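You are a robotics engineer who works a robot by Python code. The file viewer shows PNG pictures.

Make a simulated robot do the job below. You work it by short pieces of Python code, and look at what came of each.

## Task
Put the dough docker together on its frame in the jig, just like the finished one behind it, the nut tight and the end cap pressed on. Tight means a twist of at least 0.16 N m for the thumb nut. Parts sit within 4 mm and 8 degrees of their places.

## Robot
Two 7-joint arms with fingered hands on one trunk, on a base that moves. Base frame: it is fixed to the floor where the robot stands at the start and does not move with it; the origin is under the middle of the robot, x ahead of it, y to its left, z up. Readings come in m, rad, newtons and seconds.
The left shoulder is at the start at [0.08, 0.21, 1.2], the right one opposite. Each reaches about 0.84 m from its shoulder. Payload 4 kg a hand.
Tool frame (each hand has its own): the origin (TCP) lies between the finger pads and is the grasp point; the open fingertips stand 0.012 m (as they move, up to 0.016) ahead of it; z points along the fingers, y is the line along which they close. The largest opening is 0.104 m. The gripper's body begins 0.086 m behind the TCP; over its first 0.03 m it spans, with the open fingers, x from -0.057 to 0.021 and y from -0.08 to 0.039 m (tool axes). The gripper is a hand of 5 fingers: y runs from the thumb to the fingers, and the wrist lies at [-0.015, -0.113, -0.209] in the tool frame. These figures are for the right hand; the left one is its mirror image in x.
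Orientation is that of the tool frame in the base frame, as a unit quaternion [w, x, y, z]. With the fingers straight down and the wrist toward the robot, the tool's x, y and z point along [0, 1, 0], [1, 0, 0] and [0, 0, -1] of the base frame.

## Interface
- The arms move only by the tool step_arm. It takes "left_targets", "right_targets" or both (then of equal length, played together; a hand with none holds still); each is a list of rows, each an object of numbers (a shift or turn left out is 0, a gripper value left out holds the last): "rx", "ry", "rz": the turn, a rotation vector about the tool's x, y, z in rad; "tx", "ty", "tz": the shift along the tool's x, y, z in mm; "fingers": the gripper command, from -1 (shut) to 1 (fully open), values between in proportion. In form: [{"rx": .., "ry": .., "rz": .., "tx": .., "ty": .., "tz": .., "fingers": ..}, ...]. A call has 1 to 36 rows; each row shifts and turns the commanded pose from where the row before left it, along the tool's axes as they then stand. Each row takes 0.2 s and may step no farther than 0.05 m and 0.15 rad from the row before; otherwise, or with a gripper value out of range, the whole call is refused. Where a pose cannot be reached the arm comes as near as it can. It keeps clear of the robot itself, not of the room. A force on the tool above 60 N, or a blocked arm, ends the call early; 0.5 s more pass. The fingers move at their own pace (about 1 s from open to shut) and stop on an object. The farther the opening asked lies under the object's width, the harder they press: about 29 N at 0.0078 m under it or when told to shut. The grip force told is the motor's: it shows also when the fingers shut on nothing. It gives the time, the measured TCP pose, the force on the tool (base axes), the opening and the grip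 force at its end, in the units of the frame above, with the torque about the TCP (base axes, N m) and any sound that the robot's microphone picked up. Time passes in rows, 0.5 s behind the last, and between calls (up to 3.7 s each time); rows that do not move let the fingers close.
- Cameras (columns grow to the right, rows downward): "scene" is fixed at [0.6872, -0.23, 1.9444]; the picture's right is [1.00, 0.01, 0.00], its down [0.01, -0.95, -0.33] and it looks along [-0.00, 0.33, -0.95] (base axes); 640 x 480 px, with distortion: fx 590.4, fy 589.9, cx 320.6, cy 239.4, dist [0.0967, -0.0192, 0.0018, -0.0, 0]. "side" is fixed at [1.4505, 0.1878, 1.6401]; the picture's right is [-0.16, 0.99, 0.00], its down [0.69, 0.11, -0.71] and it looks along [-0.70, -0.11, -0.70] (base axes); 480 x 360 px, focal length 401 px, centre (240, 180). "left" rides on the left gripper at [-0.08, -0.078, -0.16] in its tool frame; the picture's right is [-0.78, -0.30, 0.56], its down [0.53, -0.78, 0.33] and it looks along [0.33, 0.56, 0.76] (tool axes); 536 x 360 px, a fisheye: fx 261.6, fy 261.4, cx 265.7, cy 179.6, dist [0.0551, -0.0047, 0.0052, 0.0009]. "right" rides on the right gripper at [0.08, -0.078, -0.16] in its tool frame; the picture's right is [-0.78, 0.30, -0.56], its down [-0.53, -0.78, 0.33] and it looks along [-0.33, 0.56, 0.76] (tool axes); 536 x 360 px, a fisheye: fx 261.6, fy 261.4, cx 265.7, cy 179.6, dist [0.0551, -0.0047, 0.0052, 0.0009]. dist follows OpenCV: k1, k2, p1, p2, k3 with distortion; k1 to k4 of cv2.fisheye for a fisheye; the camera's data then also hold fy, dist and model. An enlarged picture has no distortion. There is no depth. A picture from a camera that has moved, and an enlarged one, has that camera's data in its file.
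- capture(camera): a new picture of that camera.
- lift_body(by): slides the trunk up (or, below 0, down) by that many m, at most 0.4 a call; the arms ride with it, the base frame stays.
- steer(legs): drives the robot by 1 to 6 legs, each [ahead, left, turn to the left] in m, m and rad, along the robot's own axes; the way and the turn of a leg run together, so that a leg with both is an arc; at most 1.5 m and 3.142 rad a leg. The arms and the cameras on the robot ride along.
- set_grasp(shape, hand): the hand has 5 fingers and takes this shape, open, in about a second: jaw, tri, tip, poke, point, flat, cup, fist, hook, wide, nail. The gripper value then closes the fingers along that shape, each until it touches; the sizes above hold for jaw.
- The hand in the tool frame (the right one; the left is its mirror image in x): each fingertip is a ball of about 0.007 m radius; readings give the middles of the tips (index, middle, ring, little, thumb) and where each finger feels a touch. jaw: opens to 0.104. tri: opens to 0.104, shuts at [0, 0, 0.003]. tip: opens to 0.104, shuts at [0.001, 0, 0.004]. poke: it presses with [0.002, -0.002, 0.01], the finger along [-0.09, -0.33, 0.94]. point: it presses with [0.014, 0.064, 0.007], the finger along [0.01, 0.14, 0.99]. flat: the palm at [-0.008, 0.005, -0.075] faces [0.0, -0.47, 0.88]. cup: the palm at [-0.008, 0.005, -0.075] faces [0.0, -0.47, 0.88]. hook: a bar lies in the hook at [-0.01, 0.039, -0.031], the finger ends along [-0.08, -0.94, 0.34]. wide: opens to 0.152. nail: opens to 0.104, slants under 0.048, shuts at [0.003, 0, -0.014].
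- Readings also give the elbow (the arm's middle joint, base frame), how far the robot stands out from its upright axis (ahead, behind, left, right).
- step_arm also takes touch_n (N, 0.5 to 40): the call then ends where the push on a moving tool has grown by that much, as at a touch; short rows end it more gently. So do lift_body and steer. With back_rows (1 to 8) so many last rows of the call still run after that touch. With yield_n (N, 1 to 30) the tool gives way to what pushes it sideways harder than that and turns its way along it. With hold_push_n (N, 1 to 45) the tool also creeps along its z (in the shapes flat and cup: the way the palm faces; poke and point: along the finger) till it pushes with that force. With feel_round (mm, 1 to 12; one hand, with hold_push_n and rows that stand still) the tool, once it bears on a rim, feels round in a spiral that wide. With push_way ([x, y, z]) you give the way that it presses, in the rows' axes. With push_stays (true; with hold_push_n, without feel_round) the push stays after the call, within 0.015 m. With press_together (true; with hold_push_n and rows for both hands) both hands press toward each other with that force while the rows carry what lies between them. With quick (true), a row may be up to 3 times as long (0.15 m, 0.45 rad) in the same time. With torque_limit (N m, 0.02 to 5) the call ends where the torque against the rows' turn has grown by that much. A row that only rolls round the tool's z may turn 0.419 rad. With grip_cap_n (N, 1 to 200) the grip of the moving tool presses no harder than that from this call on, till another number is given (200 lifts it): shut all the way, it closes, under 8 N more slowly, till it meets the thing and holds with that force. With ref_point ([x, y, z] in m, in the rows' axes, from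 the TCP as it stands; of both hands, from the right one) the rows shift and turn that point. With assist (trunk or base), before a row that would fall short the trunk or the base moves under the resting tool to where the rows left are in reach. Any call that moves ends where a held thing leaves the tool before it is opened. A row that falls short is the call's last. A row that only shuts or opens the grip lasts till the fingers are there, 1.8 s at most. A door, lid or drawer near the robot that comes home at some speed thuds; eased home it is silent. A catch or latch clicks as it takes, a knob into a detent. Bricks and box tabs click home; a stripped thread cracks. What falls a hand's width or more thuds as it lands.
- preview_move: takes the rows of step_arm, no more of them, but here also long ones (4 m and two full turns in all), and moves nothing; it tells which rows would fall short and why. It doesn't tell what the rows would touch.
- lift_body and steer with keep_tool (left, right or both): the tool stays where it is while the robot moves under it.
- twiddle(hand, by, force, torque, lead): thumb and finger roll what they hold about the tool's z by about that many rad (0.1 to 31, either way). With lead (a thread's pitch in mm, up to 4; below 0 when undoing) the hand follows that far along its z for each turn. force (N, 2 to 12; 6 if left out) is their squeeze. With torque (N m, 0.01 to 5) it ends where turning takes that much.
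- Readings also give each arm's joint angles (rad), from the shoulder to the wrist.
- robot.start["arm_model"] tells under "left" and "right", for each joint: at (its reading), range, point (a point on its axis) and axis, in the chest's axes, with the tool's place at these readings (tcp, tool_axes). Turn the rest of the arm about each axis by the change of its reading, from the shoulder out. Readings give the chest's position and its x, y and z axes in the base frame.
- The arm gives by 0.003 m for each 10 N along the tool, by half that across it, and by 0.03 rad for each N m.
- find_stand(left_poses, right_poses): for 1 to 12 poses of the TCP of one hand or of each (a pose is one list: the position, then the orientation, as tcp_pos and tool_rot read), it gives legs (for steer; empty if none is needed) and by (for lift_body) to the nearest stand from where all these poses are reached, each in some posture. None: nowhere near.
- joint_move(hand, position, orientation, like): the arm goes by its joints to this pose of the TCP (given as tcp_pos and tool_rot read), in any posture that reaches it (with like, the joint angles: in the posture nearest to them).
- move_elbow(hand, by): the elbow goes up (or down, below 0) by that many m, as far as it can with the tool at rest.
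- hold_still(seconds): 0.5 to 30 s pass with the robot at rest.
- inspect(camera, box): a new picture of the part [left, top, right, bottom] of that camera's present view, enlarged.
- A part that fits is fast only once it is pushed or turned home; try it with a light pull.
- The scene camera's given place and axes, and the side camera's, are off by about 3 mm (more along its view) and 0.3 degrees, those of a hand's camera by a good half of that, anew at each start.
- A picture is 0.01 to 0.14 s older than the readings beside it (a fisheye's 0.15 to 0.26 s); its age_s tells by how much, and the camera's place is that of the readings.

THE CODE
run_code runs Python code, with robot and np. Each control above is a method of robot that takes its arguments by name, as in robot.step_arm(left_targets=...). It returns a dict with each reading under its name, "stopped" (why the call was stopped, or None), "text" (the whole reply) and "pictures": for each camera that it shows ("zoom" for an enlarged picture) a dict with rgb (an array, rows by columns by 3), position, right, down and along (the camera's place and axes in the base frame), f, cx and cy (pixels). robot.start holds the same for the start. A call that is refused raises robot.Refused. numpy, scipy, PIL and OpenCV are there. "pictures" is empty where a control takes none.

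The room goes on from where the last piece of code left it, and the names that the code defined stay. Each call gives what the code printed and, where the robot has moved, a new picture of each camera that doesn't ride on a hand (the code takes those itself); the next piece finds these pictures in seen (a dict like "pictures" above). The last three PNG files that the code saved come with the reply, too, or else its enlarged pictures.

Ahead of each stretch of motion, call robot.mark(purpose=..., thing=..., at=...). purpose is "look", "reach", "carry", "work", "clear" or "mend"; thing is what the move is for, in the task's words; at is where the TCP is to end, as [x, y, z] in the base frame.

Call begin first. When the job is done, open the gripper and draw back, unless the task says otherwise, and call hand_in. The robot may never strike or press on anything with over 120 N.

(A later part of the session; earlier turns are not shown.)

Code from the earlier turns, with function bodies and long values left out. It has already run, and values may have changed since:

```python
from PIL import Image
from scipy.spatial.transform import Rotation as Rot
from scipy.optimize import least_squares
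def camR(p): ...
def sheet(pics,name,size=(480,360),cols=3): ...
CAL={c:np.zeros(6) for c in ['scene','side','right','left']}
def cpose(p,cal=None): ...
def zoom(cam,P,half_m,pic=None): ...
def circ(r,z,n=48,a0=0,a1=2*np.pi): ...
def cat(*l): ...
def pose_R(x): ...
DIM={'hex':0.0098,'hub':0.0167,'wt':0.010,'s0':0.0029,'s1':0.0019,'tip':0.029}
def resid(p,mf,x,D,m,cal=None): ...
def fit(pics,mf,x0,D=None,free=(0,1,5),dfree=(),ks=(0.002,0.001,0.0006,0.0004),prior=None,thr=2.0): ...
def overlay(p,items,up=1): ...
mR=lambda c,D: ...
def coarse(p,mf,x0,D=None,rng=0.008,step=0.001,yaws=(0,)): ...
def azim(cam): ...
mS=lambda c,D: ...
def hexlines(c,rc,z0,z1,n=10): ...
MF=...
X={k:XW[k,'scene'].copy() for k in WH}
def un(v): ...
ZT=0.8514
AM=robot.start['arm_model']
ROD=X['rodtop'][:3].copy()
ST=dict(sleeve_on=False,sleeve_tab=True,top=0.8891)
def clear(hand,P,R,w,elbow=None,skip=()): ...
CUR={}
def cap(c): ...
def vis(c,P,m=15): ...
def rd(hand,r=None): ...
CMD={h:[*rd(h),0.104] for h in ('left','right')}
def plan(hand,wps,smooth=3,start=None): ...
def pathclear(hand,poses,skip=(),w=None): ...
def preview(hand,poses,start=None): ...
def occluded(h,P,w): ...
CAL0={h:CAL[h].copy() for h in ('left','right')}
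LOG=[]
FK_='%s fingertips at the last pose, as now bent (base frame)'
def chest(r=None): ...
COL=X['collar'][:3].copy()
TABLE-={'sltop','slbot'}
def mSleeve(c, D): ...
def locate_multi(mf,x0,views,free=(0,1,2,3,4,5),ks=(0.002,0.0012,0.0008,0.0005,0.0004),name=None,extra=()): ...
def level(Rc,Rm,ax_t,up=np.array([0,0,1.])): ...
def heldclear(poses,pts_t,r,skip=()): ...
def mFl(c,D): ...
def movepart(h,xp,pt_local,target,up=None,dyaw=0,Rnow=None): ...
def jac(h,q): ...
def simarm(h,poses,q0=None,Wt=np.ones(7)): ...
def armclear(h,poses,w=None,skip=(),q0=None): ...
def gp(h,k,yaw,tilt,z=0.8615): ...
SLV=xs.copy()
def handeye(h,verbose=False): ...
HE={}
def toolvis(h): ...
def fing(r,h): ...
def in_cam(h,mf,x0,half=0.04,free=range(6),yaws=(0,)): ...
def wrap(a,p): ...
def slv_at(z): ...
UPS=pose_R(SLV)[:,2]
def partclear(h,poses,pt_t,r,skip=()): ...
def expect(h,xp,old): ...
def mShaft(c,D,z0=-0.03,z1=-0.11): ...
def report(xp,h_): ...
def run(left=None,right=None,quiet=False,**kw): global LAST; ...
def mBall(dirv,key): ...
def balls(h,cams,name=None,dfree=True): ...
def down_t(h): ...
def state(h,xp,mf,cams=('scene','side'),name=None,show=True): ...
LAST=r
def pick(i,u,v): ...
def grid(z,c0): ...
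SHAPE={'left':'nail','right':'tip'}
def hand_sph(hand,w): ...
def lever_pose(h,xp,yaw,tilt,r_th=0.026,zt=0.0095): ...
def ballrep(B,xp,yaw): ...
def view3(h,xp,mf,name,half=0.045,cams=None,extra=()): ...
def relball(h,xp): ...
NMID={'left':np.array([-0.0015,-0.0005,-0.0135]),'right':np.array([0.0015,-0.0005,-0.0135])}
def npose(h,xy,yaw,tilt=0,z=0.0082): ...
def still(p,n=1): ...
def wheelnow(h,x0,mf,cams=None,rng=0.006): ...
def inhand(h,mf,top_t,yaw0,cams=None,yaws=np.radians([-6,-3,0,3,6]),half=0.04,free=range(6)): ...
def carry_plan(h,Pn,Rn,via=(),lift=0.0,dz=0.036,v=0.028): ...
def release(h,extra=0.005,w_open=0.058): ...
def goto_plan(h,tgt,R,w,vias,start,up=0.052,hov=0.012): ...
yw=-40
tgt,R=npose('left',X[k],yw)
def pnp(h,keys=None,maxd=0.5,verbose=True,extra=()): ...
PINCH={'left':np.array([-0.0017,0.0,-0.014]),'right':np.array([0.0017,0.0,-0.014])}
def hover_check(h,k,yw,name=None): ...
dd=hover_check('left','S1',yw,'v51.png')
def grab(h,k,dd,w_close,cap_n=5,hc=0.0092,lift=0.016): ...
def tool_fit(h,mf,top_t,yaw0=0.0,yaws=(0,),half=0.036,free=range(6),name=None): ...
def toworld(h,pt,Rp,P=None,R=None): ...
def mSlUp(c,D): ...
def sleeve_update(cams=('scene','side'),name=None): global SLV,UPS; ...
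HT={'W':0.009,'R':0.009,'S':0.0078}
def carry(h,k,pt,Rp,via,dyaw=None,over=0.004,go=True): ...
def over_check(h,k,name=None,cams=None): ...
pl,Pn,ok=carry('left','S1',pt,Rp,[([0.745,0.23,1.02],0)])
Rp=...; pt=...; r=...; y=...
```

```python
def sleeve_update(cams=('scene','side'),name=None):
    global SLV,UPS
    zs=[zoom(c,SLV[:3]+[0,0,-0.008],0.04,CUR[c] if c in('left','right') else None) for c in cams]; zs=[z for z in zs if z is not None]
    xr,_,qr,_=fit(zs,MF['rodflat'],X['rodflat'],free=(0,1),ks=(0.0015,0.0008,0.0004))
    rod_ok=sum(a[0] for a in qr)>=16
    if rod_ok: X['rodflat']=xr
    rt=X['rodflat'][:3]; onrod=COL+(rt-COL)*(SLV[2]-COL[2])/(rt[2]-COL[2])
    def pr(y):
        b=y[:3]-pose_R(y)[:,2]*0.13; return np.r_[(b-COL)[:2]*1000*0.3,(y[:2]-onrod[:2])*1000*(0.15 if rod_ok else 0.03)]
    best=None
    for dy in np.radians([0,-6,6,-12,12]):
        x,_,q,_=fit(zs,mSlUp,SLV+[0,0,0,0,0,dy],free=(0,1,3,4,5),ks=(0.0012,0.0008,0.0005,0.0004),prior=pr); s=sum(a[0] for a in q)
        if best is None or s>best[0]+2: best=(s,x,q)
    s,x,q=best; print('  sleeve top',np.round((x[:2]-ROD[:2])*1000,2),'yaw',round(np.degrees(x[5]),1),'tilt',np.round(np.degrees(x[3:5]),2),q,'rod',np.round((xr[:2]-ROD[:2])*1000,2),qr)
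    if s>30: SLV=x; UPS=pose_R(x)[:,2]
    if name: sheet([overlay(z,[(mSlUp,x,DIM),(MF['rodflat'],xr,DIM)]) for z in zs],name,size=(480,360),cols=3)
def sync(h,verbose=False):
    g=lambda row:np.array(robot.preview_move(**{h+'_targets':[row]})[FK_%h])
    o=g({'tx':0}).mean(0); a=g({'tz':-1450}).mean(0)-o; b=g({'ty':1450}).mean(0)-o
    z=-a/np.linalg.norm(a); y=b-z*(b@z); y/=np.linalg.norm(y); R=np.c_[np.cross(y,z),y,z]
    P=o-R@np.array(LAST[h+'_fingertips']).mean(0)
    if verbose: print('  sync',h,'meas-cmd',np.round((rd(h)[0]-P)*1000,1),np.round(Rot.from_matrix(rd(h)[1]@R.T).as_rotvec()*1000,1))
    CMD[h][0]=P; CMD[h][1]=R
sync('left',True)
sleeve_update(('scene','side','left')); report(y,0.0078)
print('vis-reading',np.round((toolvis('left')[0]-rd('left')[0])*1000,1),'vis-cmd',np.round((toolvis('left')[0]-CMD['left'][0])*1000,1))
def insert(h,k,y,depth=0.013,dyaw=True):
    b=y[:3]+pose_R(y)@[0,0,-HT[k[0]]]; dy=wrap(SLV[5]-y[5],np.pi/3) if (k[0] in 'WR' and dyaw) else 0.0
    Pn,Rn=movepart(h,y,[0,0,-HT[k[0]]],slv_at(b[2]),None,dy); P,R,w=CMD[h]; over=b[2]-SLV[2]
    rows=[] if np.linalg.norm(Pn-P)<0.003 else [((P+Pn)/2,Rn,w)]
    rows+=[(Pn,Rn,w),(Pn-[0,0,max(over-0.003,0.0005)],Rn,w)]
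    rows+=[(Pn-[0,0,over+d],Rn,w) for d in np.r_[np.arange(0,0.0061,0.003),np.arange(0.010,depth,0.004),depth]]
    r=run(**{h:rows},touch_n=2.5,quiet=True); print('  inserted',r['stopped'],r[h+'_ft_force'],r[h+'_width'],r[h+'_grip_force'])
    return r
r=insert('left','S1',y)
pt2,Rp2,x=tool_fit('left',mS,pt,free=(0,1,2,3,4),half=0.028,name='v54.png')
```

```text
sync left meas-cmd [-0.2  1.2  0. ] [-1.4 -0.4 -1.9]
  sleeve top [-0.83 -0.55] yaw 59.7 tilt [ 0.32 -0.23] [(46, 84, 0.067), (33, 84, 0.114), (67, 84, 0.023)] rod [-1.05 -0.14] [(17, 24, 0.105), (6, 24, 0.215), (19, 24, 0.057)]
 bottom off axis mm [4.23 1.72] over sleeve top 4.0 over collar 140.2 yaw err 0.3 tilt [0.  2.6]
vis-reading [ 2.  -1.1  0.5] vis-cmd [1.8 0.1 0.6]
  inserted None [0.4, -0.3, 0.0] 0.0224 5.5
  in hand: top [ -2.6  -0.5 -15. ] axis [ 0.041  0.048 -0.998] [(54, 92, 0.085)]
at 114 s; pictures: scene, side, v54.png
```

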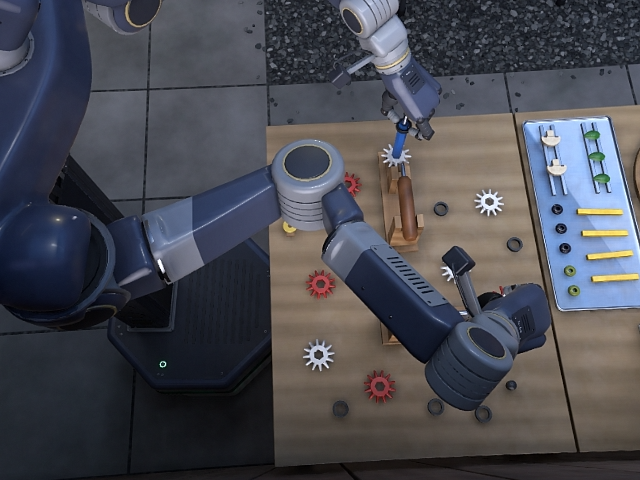

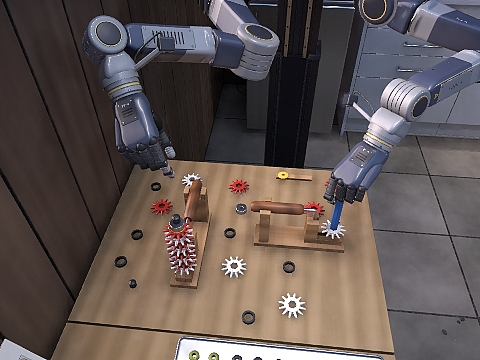

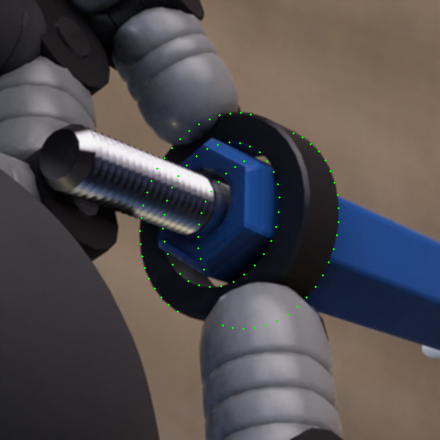

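```python
OFF={'left':np.array([0.0016,-0.0002,0.0005]),'right':np.array([0.0,-0.0008,0.0])}
def release_go(h,k_done,k,yw,vias,w,thing_done,thing,name,tilt=0,up=0.052,check_only=False):
    sync(h); P,R,w0=CMD[h]; wo=0.057 if k_done[0] in 'WR' else 0.042
    rl=[(P,R,wo)]
    tgt,Rt=npose(h,X[k],yw,tilt); tgt=tgt-OFF[h]
    vias=[(a[0],Rot.from_rotvec(Rot.from_matrix(Rt@R.T).as_rotvec()*a[1]).as_matrix()@R) for a in vias]
    pl=goto_plan(h,tgt,Rt,w,vias,rl[-1],up=up)
    far=[p for p in pl if np.hypot(*(p[0]-P)[:2])>0.004]
    pc=pathclear(h,far); ac=armclear(h,pl); pv=preview(h,rl+pl); print('  goto',k,len(pl),pc,'at grasp',clear(h,tgt,Rt,w),ac,pv[:pv.find('\n')][:170])
    if check_only or not(pc[0]>3 and ac[0][0]>10 and pv.startswith('every')): return None
    robot.mark(purpose='clear',thing=thing_done,at=list(map(float,P+[0,0,up])))
    r=run(**{h:rl},quiet=True)
    robot.mark(purpose='reach',thing=thing,at=list(map(float,tgt)))
    r=run(**{h:pl},quiet=True)
    dd=hover_check(h,k,yw)
    zs=[overlay(zoom(h,X[k][:3],0.045,CUR[h]),[(MF[k],X[k],DIM)])]+[zoom(c,np.r_[ROD[:2],ST['top']+0.01],0.05) for c in ('scene','side')]
    sheet(zs,name,size=(480,400),cols=3)
    return dd
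ST['top']=0.912
yw=np.degrees(X['R1'][5])-90
dd=release_go('left','S1','R1',yw,[([0.76,0.31,1.05],0.3),([0.675,0.318,0.96],1)],0.050,'spacer','red wheel','v55.png')
```

```text
goto R1 19 (np.float64(13.1), 'rod', 0, 16) at grasp (np.float64(0.10416232215725969), 'jig') ((149, 'rod', 0), 'err', np.float64(0.0), 'elbow', array([0.4 , 0.65, 1.14]), 'q', array([ 1.52,  1.07, -2.36,  2.11,  0.47, -0.66,  0.39])) every row is in reach
 pnp left [-0.7 -0.1  3.3 -0.1  0.3  0.5] sd [0.4 0.3 0.3 0.1 0.1 0.1] R1:0.06 wa2:0.04 S3:0.11 S2:0.11
 hover R1 along/across/height vis [ 1.2 -0.2 21.3] reading [-0.7 -1.3 19.7] yaw err 0.1
at 120 s; pictures: scene, side, v55.png
```

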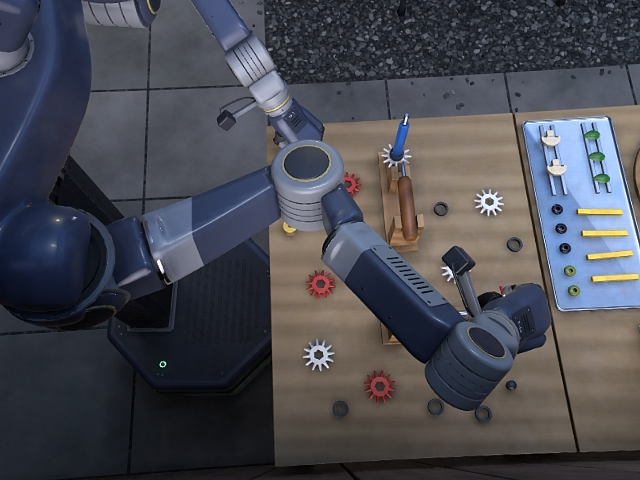

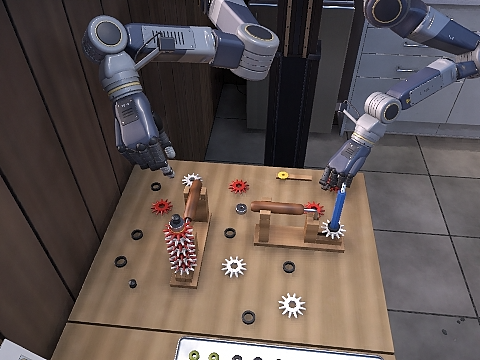

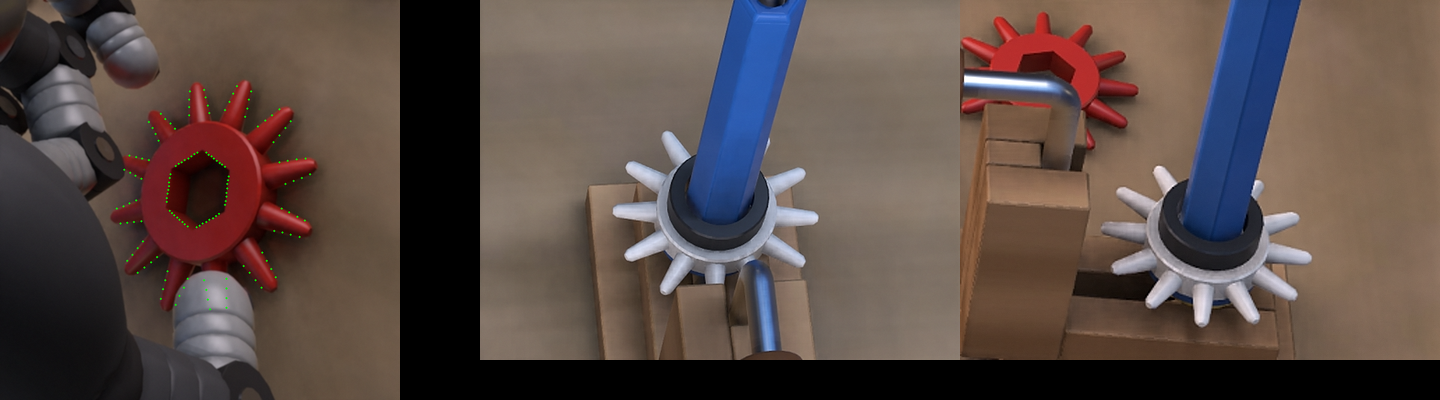

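```python
r=grab('left','R1',dd,0.026,hc=0.0075)
if not r['stopped']:
    pt,Rp,x=tool_fit('left',mR,[-0.0018,0.0005,-0.015],X['R1'][5],yaws=np.radians([-4,0,4]))
    sleeve_update(name='v56.png')
    z=zoom('left',x[:3],0.04,CUR['left']); Image.fromarray(overlay(z,[(mR,x,DIM)])).resize((400,400)).save('v57.png')
```

```text
pressed 0 [-0.4, 0.7, 4.4] [0.6368, 0.319, 0.8456] [[-4.0, 29.0, -5.0], [2.0, -28.0, -5.0]]
  shut 0 0.042 5.2 [[-1.5, 28.1, -13.5], [-1.9, -27.4, -14.7]]
  lifted 0.042 4.9 [[-1.5, 28.1, -13.5], [-1.3, -28.0, -15.4]] [[-1.0, 25.0, -10.0], [-3.0, -25.0, -10.0]]
  in hand: top [ -2.6   1.2 -15.8] axis [ 0.007  0.014 -1.   ] [(101, 144, 0.049)]
  sleeve top [-0.09 -0.8 ] yaw 55.8 tilt [ 0.37 -0.02] [(77, 84, 0.049), (36, 84, 0.051)] rod [-0.24 -0.14] [(24, 24, 0.045), (19, 24, 0.085)]
at 124 s; pictures: scene, side, v56.png, v57.png
```

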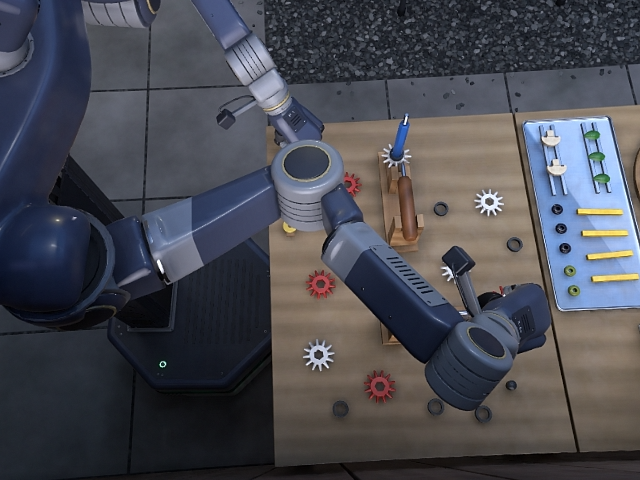

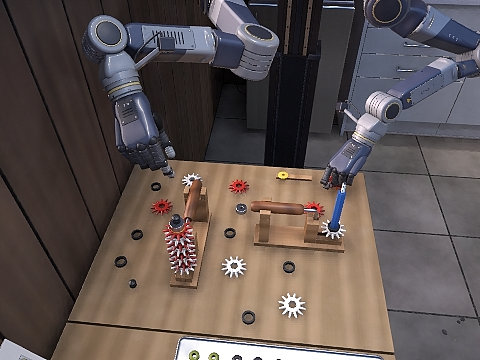

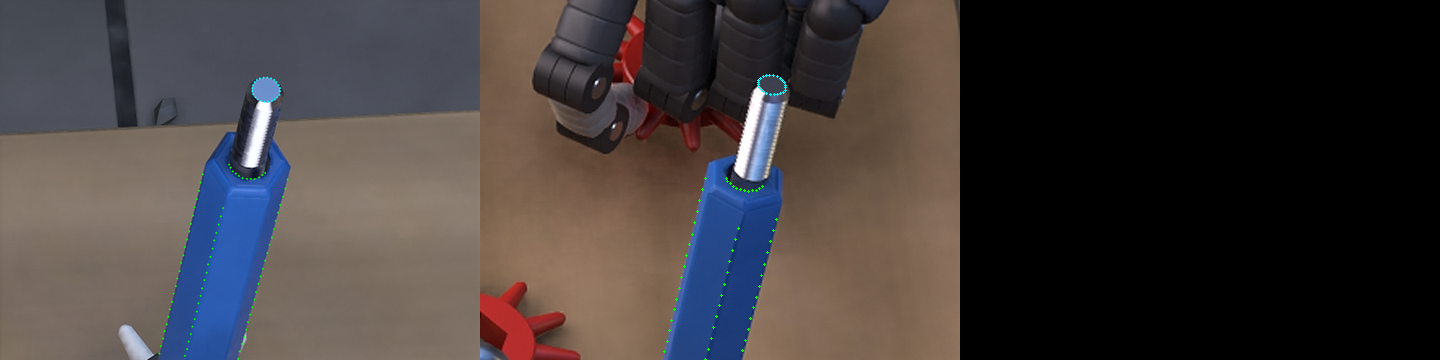

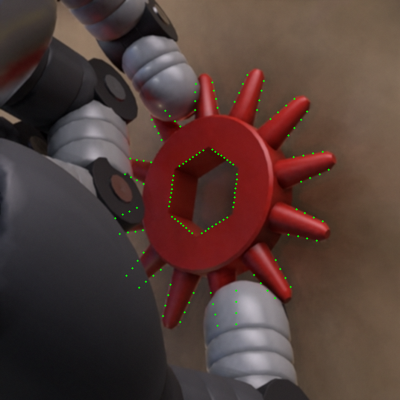

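```python
def carry(h,k,pt,Rp,via,dyaw=None,over=0.004,tilt=None):
    sync(h); xp=toworld(h,pt,Rp); Rm=rd(h)[1]
    dy=np.radians(dyaw or 0)
    if k[0] in 'WR': dy+=wrap(SLV[5]-xp[5]-dy,np.pi/3)
    A=Rot.from_euler('z',dy).as_matrix(); Ra=A@Rm; Rn=A@CMD[h][1]
    side=Ra[:,0]*(0.0006 if h=='left' else -0.0006)
    Pn=slv_at(SLV[2]+over)+side-Ra@(pt+Rp@[0,0,-HT[k[0]]])-OFF[h]
    via=[(a[0],Rot.from_euler('z',dy*a[1]).as_matrix()@CMD[h][1]) for a in via]
    pl=still(carry_plan(h,Pn,Rn,via=via,lift=0.008))
    far=[p for p in pl if np.hypot(*(p[0]-Pn)[:2])>0.002]
    pc=pathclear(h,far,w=LAST[h+'_width']); qc=partclear(h,far,pt+[0,0,0.007],0.029 if k[0] in 'WR' else 0.014); ac=armclear(h,pl); pv=preview(h,pl)
    print('  carry',len(pl),'turn',round(np.degrees(dy),1),'yaw there',round(np.degrees(np.arctan2(Rn[1,1],Rn[0,1]))),pc,qc,ac,pv[:pv.find('\n')][:170])
    return pl,Pn,(pc[0]>3 and qc[0]>4 and ac[0][0]>10 and pv.startswith('every') and len(pl)<=36)
def carry_go(h,k,via,thing,name,dyaw=None,cams=None):
    global pt,Rp
    pl,Pn,ok=carry(h,k,pt,Rp,via,dyaw)
    if not ok: return None
    robot.mark(purpose='carry',thing=thing,at=list(map(float,Pn)))
    r=run(**{h:pl},quiet=True); print('  there',r[h+'_width'],r[h+'_grip_force'],r[h+'_ft_force'])
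    if r['stopped']: return None
    x,y,pt,Rp=over_check(h,k,name,cams); print('  vis-cmd',np.round((toolvis(h)[0]-CMD[h][0])*1000,1))
    return y
y=carry_go('left','R1',[([0.70,0.318,0.98],0.5)],'red wheel','v58.png')
```

```text
carry 21 turn 4.3 yaw there -35 (np.float64(21.1), 'rod', 12, 13) (19.7, 'rod', 12) ((160, 'rod', 18), 'err', np.float64(0.0), 'elbow', array([0.56, 0.62, 1.24]), 'q', array([ 0.91,  1.47, -1.62,  1.75,  1.29, -0.92,  0.29])) every row is in reach
  there 0.0414 5.1 [-0.1, 0.5, 0.3]
 pnp left [ 0.8  0.   2.7 -0.2  0.6  0.6] sd [0.5 0.2 0.3 0.1 0.2 0.1] rodflat:3.23 R2:0.03 S2:0.03 R3:0.06 S3:0.04 W3:0.09 W2:0.09 S4:0.06
  in hand: top [ -2.5   0.1 -15.9] axis [ 0.09  -0.006 -0.996] [(108, 144, 0.067)]
 bottom off axis mm [-0.11  1.03] over sleeve top 4.4 over collar 140.6 yaw err -0.4 tilt [-4.3  2.6]
  stereo [(109, 144, 0.042), (102, 144, 0.051)] bottom off axis mm [0.2  1.06] over sleeve top 3.9 over collar 140.1 yaw err -0.4 tilt [-4.3  2.6]
  vis-cmd [2.2 0.4 0.9]
at 128 s; pictures: scene, side, v58.png
```

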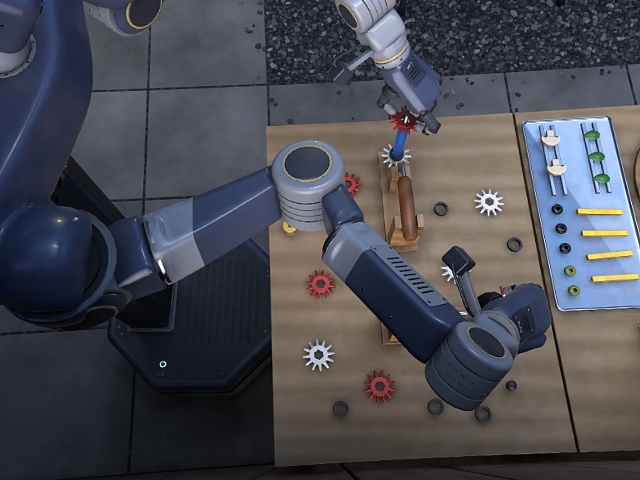

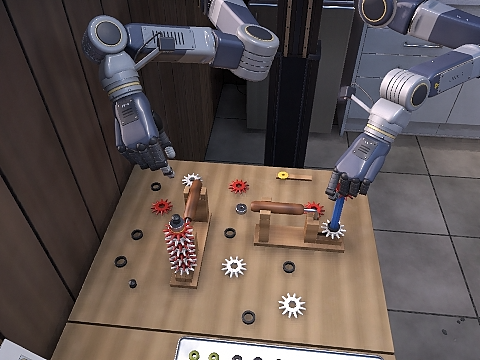

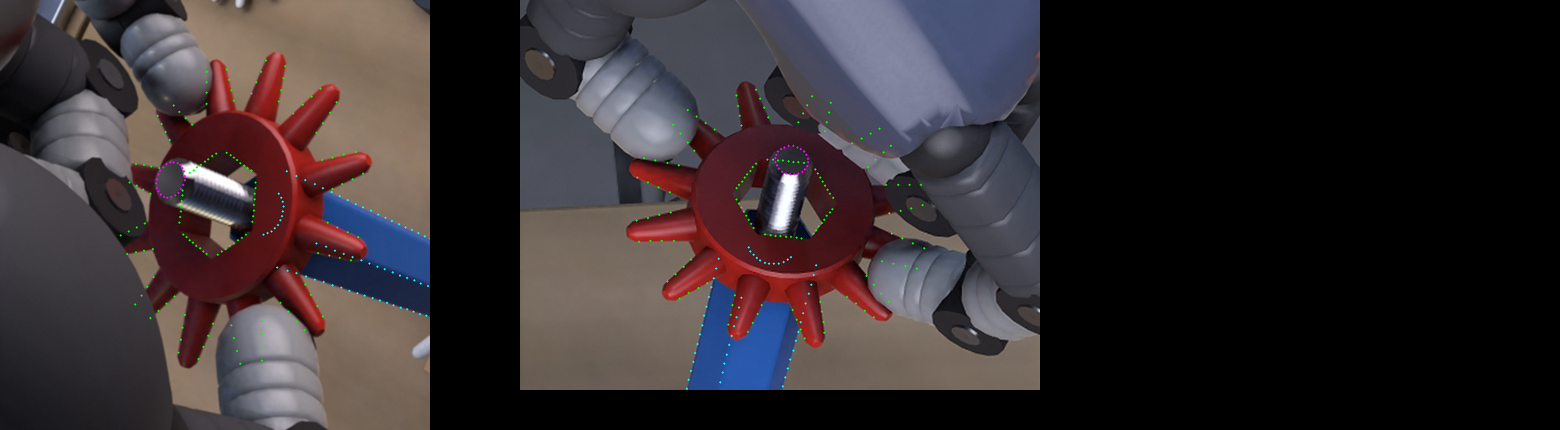

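```python
import inspect as _i
print(ST, SHAPE, y)
from PIL import Image
Image.fromarray(seen['side']['rgb']).save('v59.png')
```

```text
{'sleeve_on': True, 'sleeve_tab': False, 'top': 0.912} {'left': 'nail', 'right': 'tip'} [ 0.8317  0.3058  1.0381 -0.0759  0.0462  0.9662]
at 128 s; pictures: v59.png
```

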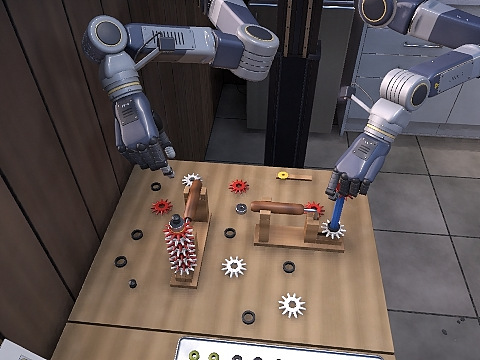

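```python
robot.mark(purpose='carry',thing='red wheel',at=list(map(float,CMD['left'][0]-[0,0,0.017])))
r=insert('left','R1',y)
pt,Rp,x=tool_fit('left',MF['R1'],pt,y[5],yaws=np.radians([-4,0,4]),name='v59.png')
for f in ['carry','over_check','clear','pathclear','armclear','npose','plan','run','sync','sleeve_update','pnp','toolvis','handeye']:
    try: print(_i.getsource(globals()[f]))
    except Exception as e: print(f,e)
```

```text
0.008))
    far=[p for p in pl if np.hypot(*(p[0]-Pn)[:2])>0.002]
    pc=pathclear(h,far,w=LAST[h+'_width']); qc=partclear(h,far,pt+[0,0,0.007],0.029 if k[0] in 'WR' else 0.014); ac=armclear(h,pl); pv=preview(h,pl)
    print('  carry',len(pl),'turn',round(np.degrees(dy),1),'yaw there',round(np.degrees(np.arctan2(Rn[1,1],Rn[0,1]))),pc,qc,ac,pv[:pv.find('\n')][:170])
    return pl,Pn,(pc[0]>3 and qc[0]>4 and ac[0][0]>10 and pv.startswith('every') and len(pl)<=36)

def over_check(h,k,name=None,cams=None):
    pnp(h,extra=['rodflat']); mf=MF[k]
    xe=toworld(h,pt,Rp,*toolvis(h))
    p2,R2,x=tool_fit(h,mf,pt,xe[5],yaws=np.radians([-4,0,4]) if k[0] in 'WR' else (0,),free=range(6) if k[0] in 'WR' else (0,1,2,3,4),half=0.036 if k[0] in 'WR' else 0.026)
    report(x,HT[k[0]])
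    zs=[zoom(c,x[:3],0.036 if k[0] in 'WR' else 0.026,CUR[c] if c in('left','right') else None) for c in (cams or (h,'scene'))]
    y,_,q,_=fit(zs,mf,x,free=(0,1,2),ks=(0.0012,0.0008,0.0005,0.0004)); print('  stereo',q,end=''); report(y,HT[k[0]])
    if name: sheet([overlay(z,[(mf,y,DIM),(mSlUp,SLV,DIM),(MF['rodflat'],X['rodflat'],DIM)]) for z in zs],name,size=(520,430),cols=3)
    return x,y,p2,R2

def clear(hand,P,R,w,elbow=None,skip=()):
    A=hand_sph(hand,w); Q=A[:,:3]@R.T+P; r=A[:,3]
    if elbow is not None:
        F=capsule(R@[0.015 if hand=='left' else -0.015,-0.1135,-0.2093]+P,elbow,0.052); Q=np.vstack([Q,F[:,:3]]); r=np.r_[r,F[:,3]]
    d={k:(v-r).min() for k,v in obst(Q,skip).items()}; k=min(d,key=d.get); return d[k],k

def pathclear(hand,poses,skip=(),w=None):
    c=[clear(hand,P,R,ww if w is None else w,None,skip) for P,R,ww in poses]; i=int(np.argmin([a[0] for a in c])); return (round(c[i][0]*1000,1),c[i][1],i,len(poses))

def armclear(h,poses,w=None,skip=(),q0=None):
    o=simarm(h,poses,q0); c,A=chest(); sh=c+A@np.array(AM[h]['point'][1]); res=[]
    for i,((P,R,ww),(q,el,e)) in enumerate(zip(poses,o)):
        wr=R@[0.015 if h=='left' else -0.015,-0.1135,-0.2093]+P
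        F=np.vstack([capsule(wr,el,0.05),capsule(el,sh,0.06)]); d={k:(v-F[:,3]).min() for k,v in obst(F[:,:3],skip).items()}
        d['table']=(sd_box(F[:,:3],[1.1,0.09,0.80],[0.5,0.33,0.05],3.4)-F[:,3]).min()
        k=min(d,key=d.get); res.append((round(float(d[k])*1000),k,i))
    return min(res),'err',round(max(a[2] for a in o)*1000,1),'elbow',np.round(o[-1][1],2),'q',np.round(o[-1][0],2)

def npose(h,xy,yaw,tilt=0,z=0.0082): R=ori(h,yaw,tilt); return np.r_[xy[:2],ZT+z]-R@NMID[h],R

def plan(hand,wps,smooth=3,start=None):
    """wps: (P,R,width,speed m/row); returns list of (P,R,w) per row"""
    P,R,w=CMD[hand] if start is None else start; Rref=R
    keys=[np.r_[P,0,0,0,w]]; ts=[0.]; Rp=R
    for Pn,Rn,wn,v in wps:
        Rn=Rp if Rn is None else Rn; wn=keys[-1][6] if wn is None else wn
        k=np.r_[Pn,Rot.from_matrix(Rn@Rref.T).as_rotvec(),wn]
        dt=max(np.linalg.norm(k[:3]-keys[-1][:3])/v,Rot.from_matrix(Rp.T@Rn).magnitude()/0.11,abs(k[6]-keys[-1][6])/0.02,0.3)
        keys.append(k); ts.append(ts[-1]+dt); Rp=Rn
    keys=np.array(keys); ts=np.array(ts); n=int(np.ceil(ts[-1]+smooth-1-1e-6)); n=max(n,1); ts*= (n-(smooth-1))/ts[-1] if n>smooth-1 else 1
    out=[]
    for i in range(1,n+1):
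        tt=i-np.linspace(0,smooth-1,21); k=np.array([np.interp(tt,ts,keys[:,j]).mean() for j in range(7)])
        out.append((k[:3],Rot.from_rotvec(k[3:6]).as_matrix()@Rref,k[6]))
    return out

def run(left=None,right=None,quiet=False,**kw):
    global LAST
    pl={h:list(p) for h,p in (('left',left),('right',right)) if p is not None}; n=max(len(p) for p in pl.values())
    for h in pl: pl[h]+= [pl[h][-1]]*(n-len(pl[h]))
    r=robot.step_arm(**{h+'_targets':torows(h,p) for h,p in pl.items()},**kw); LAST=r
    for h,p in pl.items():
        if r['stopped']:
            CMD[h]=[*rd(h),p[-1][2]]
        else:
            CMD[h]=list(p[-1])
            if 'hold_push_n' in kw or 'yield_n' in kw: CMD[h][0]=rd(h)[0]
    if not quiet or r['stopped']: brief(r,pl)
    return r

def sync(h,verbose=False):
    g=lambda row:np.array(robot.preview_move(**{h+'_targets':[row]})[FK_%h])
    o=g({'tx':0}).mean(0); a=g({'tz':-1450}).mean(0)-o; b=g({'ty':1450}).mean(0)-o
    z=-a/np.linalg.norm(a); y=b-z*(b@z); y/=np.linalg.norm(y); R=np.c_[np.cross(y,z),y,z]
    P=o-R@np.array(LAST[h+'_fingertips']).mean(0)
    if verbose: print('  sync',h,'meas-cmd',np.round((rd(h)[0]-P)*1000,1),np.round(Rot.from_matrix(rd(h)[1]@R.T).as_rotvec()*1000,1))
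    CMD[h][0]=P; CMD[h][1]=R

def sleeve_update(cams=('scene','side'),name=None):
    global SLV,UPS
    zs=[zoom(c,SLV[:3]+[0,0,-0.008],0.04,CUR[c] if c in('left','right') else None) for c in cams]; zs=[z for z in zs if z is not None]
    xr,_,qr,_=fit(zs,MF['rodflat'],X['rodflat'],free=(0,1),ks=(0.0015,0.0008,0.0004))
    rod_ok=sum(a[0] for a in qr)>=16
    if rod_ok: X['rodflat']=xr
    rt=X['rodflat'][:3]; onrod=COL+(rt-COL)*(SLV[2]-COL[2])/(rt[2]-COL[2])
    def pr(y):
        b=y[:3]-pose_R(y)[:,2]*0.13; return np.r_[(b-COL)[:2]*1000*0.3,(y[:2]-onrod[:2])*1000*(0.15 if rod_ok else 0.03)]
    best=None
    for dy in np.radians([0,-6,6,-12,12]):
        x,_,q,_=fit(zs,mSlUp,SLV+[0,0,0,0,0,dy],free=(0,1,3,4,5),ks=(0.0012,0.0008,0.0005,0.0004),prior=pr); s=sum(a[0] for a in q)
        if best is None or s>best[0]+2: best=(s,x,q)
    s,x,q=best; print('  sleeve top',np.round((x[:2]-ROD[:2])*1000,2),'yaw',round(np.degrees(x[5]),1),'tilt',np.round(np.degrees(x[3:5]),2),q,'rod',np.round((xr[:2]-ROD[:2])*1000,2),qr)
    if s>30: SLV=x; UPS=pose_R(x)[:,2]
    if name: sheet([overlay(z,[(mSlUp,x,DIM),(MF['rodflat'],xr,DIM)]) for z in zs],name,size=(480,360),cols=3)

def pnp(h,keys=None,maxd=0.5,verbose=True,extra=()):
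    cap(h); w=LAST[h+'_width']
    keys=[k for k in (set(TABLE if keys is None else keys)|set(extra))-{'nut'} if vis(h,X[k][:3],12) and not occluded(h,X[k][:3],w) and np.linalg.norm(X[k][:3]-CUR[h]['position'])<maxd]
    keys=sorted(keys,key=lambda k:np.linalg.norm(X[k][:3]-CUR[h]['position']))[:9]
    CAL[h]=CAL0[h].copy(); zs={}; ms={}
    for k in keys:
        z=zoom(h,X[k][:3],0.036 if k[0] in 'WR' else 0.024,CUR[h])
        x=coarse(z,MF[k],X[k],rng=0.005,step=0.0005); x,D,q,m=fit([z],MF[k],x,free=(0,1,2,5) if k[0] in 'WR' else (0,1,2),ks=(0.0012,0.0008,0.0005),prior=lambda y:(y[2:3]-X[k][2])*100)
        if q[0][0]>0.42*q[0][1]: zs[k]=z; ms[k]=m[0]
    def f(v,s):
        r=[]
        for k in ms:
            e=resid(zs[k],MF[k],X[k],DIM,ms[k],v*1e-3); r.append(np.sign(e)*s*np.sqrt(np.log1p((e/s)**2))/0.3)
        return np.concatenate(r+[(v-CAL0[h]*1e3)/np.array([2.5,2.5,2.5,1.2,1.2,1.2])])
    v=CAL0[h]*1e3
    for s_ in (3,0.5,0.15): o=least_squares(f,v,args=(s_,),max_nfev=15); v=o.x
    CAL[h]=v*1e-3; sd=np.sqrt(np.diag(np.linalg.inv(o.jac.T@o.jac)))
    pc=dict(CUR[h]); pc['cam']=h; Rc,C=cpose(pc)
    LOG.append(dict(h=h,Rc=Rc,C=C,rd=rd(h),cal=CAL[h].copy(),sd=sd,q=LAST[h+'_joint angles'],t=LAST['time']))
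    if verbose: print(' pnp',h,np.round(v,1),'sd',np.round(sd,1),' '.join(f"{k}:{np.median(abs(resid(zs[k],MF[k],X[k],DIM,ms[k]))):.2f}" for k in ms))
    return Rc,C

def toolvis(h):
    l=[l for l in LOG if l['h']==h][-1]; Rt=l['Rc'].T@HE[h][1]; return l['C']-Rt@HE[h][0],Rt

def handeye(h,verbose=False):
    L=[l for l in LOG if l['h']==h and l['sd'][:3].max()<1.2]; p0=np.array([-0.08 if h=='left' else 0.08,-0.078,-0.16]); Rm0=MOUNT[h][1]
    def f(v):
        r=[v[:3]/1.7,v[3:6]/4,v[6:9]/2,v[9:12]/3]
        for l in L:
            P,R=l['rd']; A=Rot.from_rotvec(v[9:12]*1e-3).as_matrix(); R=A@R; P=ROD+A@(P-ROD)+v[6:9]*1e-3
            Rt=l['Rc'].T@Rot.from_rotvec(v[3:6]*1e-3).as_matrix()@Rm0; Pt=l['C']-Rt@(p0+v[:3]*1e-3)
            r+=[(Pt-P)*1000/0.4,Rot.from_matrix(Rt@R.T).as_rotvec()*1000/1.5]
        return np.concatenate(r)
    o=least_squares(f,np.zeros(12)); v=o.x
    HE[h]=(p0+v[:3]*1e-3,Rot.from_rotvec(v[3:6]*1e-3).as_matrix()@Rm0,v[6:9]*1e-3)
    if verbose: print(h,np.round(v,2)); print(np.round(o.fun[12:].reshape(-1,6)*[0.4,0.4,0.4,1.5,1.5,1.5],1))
at 131 s; pictures: scene, side, v59.png
```

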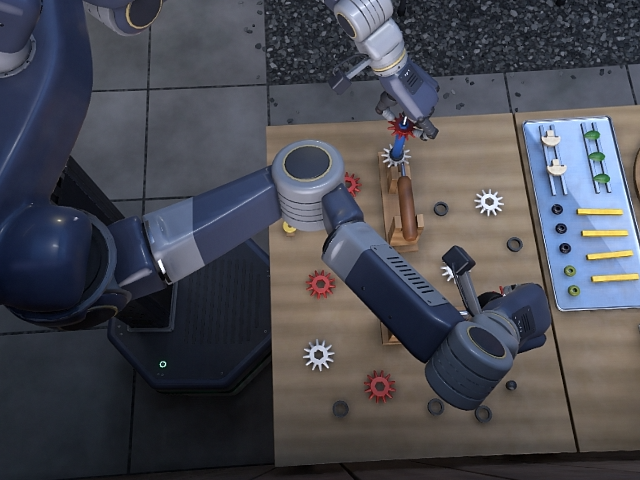

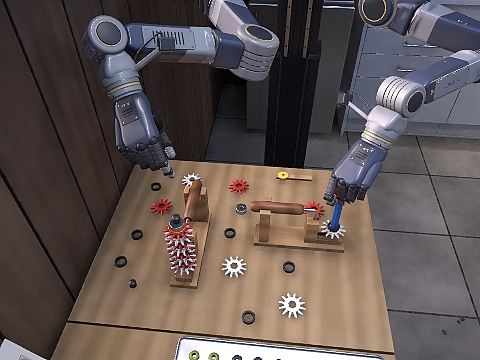

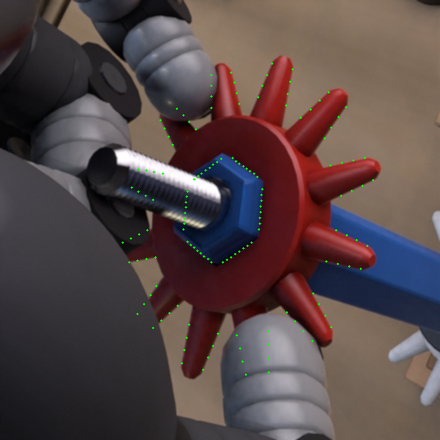

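```python
print(r['stopped'],r['left_ft_force'],r['left_width'])
print(NMID,PINCH,OFF,TABLE)
print(CMD['right'][0], LAST['right_joint angles'], LAST['left_joint angles'])
Image.fromarray(seen['side']['rgb']).save('v59.png')
```

```text
None [-0.8, 2.2, 0.7] 0.0416
{'left': array([-0.0015, -0.0005, -0.0135]), 'right': array([ 0.0015, -0.0005, -0.0135])} {'left': array([-0.0017,  0.    , -0.014 ]), 'right': array([ 0.0017,  0.    , -0.014 ])} {'left': array([ 0.0016, -0.0002,  0.0005]), 'right': array([ 0.    , -0.0008,  0.    ])} {'S4', 'R4', 'R3', 'W2', 'S7', 'S2', 'R2', 'W4', 'W3', 'S5', 'nut', 'cap', 'S3', 'wa2', 'S6'}
[ 0.92 -0.03  1.14] [-0.379, 1.524, 1.271, 1.3, -0.679, -1.808, -0.829] [0.909, 1.435, -1.642, 1.763, 1.234, -0.906, 0.316]
at 131 s; pictures: v59.png
```

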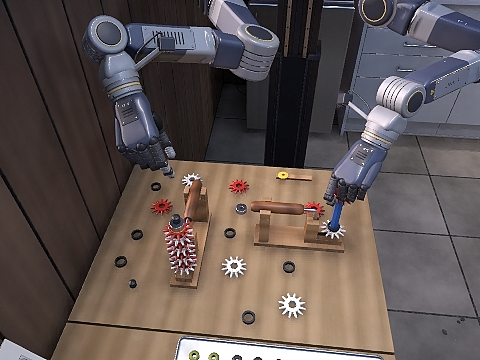

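```python
old=dict(SHAPE); SHAPE['right']='nail'
def straight(h,P,R,w,n=14):
    P0,R0_,w0=CMD[h]; rv=Rot.from_matrix(R@R0_.T).as_rotvec()
    return [(P0+(P-P0)*a,Rot.from_rotvec(rv*a).as_matrix()@R0_,w) for a in np.linspace(0,1,n)[1:]]
for k in ['S2','W2','S4','R2','W3','S3','R3','S5','S6','S7','W4','R4']:
    w=0.05 if k[0] in 'WR' else 0.038
    for h in ('left','right'):
        if h=='left' and k in ('S5','S6','S7','W4','R4'): continue
        if k[0]=='S': yws=range(-90,91,15)
        else:
            b=np.degrees(X[k][5])+(15 if k[0]=='W' else 0); yws=[round(b%30+30*i,1) for i in range(-3,3)]
        out=[]
        for yw in yws:
            P,R=npose(h,X[k],yw); c=min(clear(h,P+[0,0,dz],R,w)[0] for dz in (0,0.03,0.06))
            if c>0.002:
                a=armclear(h,straight(h,P,R,w)); 
                o=simarm(h,straight(h,P,R,w)); q=o[-1][0]; rg=np.array(AM[h]['range']); m=np.minimum(q-rg[:,0],rg[:,1]-q).min()
                a2=armclear(h,[(P,R,w)],q0=q)
                out.append(f"{yw}:c{c*1000:.0f}/a{a2[0][0]}/e{o[-1][2]*1000:.0f}/m{m:.2f}")
        print(k,h,' '.join(out))
SHAPE.update(old)
Image.fromarray(seen['side']['rgb']).save('v59.png')
```

```text
S2 left 90:c6/a47/e114/m0.00
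S2 right -90:c9/a-9/e183/m0.11 60:c3/a36/e0/m0.69 75:c17/a45/e0/m0.47 90:c15/a45/e0/m0.06
W2 left -83.3:c57/a-13/e747/m0.00 -53.3:c45/a5/e6/m0.03 -23.3:c41/a-14/e0/m0.48 6.7:c50/a-11/e0/m0.51 36.7:c49/a36/e0/m0.09 66.7:c67/a15/e684/m0.00
W2 right -83.3:c101/a-23/e392/m0.00 -53.3:c54/a-24/e901/m0.00 -23.3:c40/a28/e518/m0.00 6.7:c50/a47/e17/m0.00 36.7:c44/a57/e98/m0.00 66.7:c43/a48/e801/m0.00
S4 left -90:c77/a-42/e635/m0.00 -75:c84/a0/e652/m0.00 -60:c67/a-22/e1001/m0.00 -45:c61/a57/e935/m0.00 -30:c68/a32/e799/m0.00 -15:c43/a75/e60/m0.00 0:c15/a-18/e915/m0.00 30:c3/a34/e556/m0.00 45:c17/a12/e229/m0.00 90:c5/a0/e673/m0.00
S4 right -90:c81/a28/e635/m0.00 -75:c75/a-70/e621/m0.00 -60:c71/a-96/e514/m0.00 -45:c74/a-99/e590/m0.00 -30:c77/a-38/e471/m0.00 -15:c70/a15/e76/m0.00 0:c62/a63/e152/m0.00 15:c38/a36/e121/m0.00 30:c15/a10/e22/m0.00 75:c7/a-85/e416/m0.00 90:c13/a-49/e649/m0.00
R2 left -73.0:c17/a76/e0/m0.61 -43.0:c14/a116/e0/m0.53 -13.0:c12/a144/e0/m0.53 17.0:c11/a155/e0/m0.50 47.0:c18/a143/e0/m0.15 77.0:c28/a99/e11/m0.00
R2 right -73.0:c40/a99/e0/m0.46 -43.0:c24/a133/e0/m0.28 -13.0:c12/a154/e0/m0.13 17.0:c11/a155/e0/m0.13 47.0:c17/a119/e0/m0.28 77.0:c11/a75/e0/m0.53
W3 left -80.6:c15/a28/e8/m0.01 -50.6:c9/a11/e0/m0.56
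W3 right -80.6:c13/a47/e24/m0.00 9.4:c15/a53/e0/m1.05 39.4:c4/a33/e0/m0.91
S3 left 
S3 right -15:c5/a85/e0/m0.63 0:c5/a70/e0/m0.68
R3 left -84.0:c64/a106/e0/m0.69 -54.0:c71/a147/e0/m0.73 -24.0:c65/a156/e0/m0.73 6.0:c74/a148/e0/m0.37 36.0:c84/a151/e0/m0.14 66.0:c55/a135/e0/m0.02
R3 right -84.0:c51/a133/e0/m0.23 -54.0:c69/a155/e0/m0.06 -24.0:c65/a157/e0/m0.08 6.0:c65/a157/e0/m0.12 36.0:c64/a153/e0/m0.37 66.0:c71/a110/e0/m0.27
S5 right -90:c33/a72/e0/m0.72 -75:c30/a95/e0/m0.61 -60:c35/a119/e0/m0.54 -45:c30/a116/e0/m0.51 -30:c29/a91/e0/m0.50 -15:c30/a63/e0/m0.53 0:c32/a33/e0/m0.60 15:c9/a4/e0/m0.44
S6 right -90:c7/a34/e0/m0.83 -60:c15/a37/e0/m1.08 -45:c20/a47/e0/m1.01 -30:c21/a60/e0/m0.99 -15:c25/a58/e0/m1.00 0:c28/a28/e0/m0.92 15:c4/a-1/e0/m0.77
S7 right -75:c9/a4/e0/m0.51 -30:c5/a55/e0/m0.90 -15:c10/a43/e0/m0.90 0:c12/a13/e0/m0.85
W4 right -67.4:c70/a141/e0/m0.41 -37.4:c81/a157/e0/m0.28 -7.4:c61/a143/e0/m0.26 22.6:c53/a86/e0/m0.41 52.6:c47/a42/e0/m0.13 82.6:c29/a24/e3/m0.00
R4 right -57.2:c17/a62/e0/m0.75 -27.2:c32/a99/e0/m0.70 2.8:c57/a62/e0/m0.76 32.8:c12/a7/e0/m0.42
at 131 s; pictures: v59.png
```

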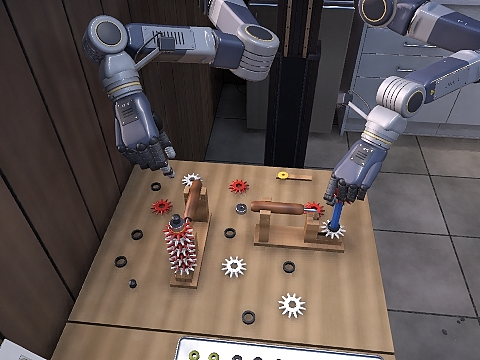

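```python
sync('right',True)
pts=np.array(AM['right']['point']); print(np.round(pts,3), np.round(AM['right']['range'],2))
print(chest())
for k,yws in (('S4',(-45,-30,-15,0,15)),('W2',(-23.3,6.7,36.7)),('S2',(70,75,80))):
    for yw in yws:
        P,R=npose('right',X[k],yw)
        pl=plan('right',[(np.r_[P[:2],1.10],R,0.04,0.03),(P,R,0.04,0.03)])
        pv=preview('right',pl); print(k,yw,len(pl),pv[:330].replace('\n',' | '))
Image.fromarray(seen['side']['rgb']).save('v59.png')
```

```text
sync right meas-cmd [-1.8 -2.8 -1. ] [-0.5  4.2  0.5]
[[ 0.077 -0.212  0.07 ]
 [ 0.077 -0.212  0.   ]
 [ 0.133 -0.142 -0.007]
 [ 0.256  0.026 -0.041]
 [ 0.285 -0.016  0.043]
 [ 0.372 -0.071  0.219]
 [ 0.414 -0.071  0.163]] [[-1.87  1.87]
 [-1.15  2.16]
 [-2.57  2.57]
 [ 0.03  2.57]
 [-2.86  2.86]
 [-2.01  2.01]
 [-3.    3.  ]]
(array([0.3198, 0.1676, 1.2658]), array([[ 1.    , -0.0017,  0.0031],
       [ 0.0017,  1.    ,  0.001 ],
       [-0.0031, -0.0009,  1.    ]]))
S4 -45 21 right hand would fall short: row 11, 12, 16, 18, 19, 20 (row 11: joint 4 at its end (1 is at the shoulder); short by 0.005 m and 0.017 rad; no clear posture reaches the last pose from here; it does with the base 0.1 m ahead and 0.0 to the left and the trunk moved by -0.15; with assist the robot looks for a place from which the r
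S4 -30 19 right hand would fall short: row 14, 15, 16, 17, 18 (row 14: joint 4 at its end (1 is at the shoulder); short by 0.01 m and 0.0 rad; the last pose is in reach with the trunk moved by -0.15 m; with assist the robot looks for a place from which the rows are in reach) | right fingertips at the last pose, as now bent (base frame): [[1
S4 -15 18 right hand would fall short: row 16, 17 (row 16: joint 4 at its end (1 is at the shoulder); short by 0.02 m and 0.0 rad; the last pose is in reach with the trunk moved by -0.1 m; with assist the robot looks for a place from which the rows are in reach) | right fingertips at the last pose, as now bent (base frame): [[1.083, 0.13, 0
S4 0 18 right hand would fall short: row 17 (row 17: joint 4 at its end (1 is at the shoulder); short by 0.012 m and 0.0 rad; the last pose is in reach with the trunk moved by -0.05 m; with assist the robot looks for a place from which the rows are in reach) | right fingertips at the last pose, as now bent (base frame): [[1.084, 0.137, 0.
S4 15 18 right hand would fall short: row 17 (row 17: joint 4 at its end (1 is at the shoulder); short by 0.012 m and 0.0 rad; the last pose is in reach with the trunk moved by -0.05 m; with assist the robot looks for a place from which the rows are in reach) | right fingertips at the last pose, as now bent (base frame): [[1.084, 0.144, 0.
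W2 -23.3 20 right hand would fall short: row 17, 18, 19 (row 17: joint 4 at its end (1 is at the shoulder); short by 0.029 m and 0.0 rad; the last pose is in reach with the trunk moved by -0.1 m; with assist the robot looks for a place from which the rows are in reach) | right fingertips at the last pose, as now bent (base frame): [[1.04, 0.2
W2 6.7 20 every row is in reach | right fingertips at the last pose, as now bent (base frame): [[1.043, 0.227, 0.842], [1.014, 0.216, 0.893], [1.013, 0.198, 0.901], [1.013, 0.186, 0.908], [0.989, 0.221, 0.843]]
W2 36.7 20 right hand would fall short: row 19 (row 19: joint 4 at its end (1 is at the shoulder); short by 0.011 m and 0.0 rad; the last pose is in reach with the trunk moved by -0.05 m; with assist the robot looks for a place from which the rows are in reach) | right fingertips at the last pose, as now bent (base frame): [[1.039, 0.241, 0.
S2 70 20 every row is in reach | right fingertips at the last pose, as now bent (base frame): [[0.932, 0.237, 0.842], [0.929, 0.206, 0.893], [0.944, 0.197, 0.901], [0.955, 0.192, 0.908], [0.913, 0.186, 0.843]]
S2 75 21 every row is in reach | right fingertips at the last pose, as now bent (base frame): [[0.929, 0.238, 0.842], [0.929, 0.206, 0.893], [0.945, 0.199, 0.901], [0.956, 0.195, 0.908], [0.915, 0.185, 0.843]]
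S2 80 22 every row is in reach | right fingertips at the last pose, as now bent (base frame): [[0.928, 0.239, 0.842], [0.93, 0.207, 0.893], [0.947, 0.201, 0.901], [0.958, 0.198, 0.908], [0.918, 0.185, 0.843]]
at 131 s; pictures: scene, side, v59.png
```

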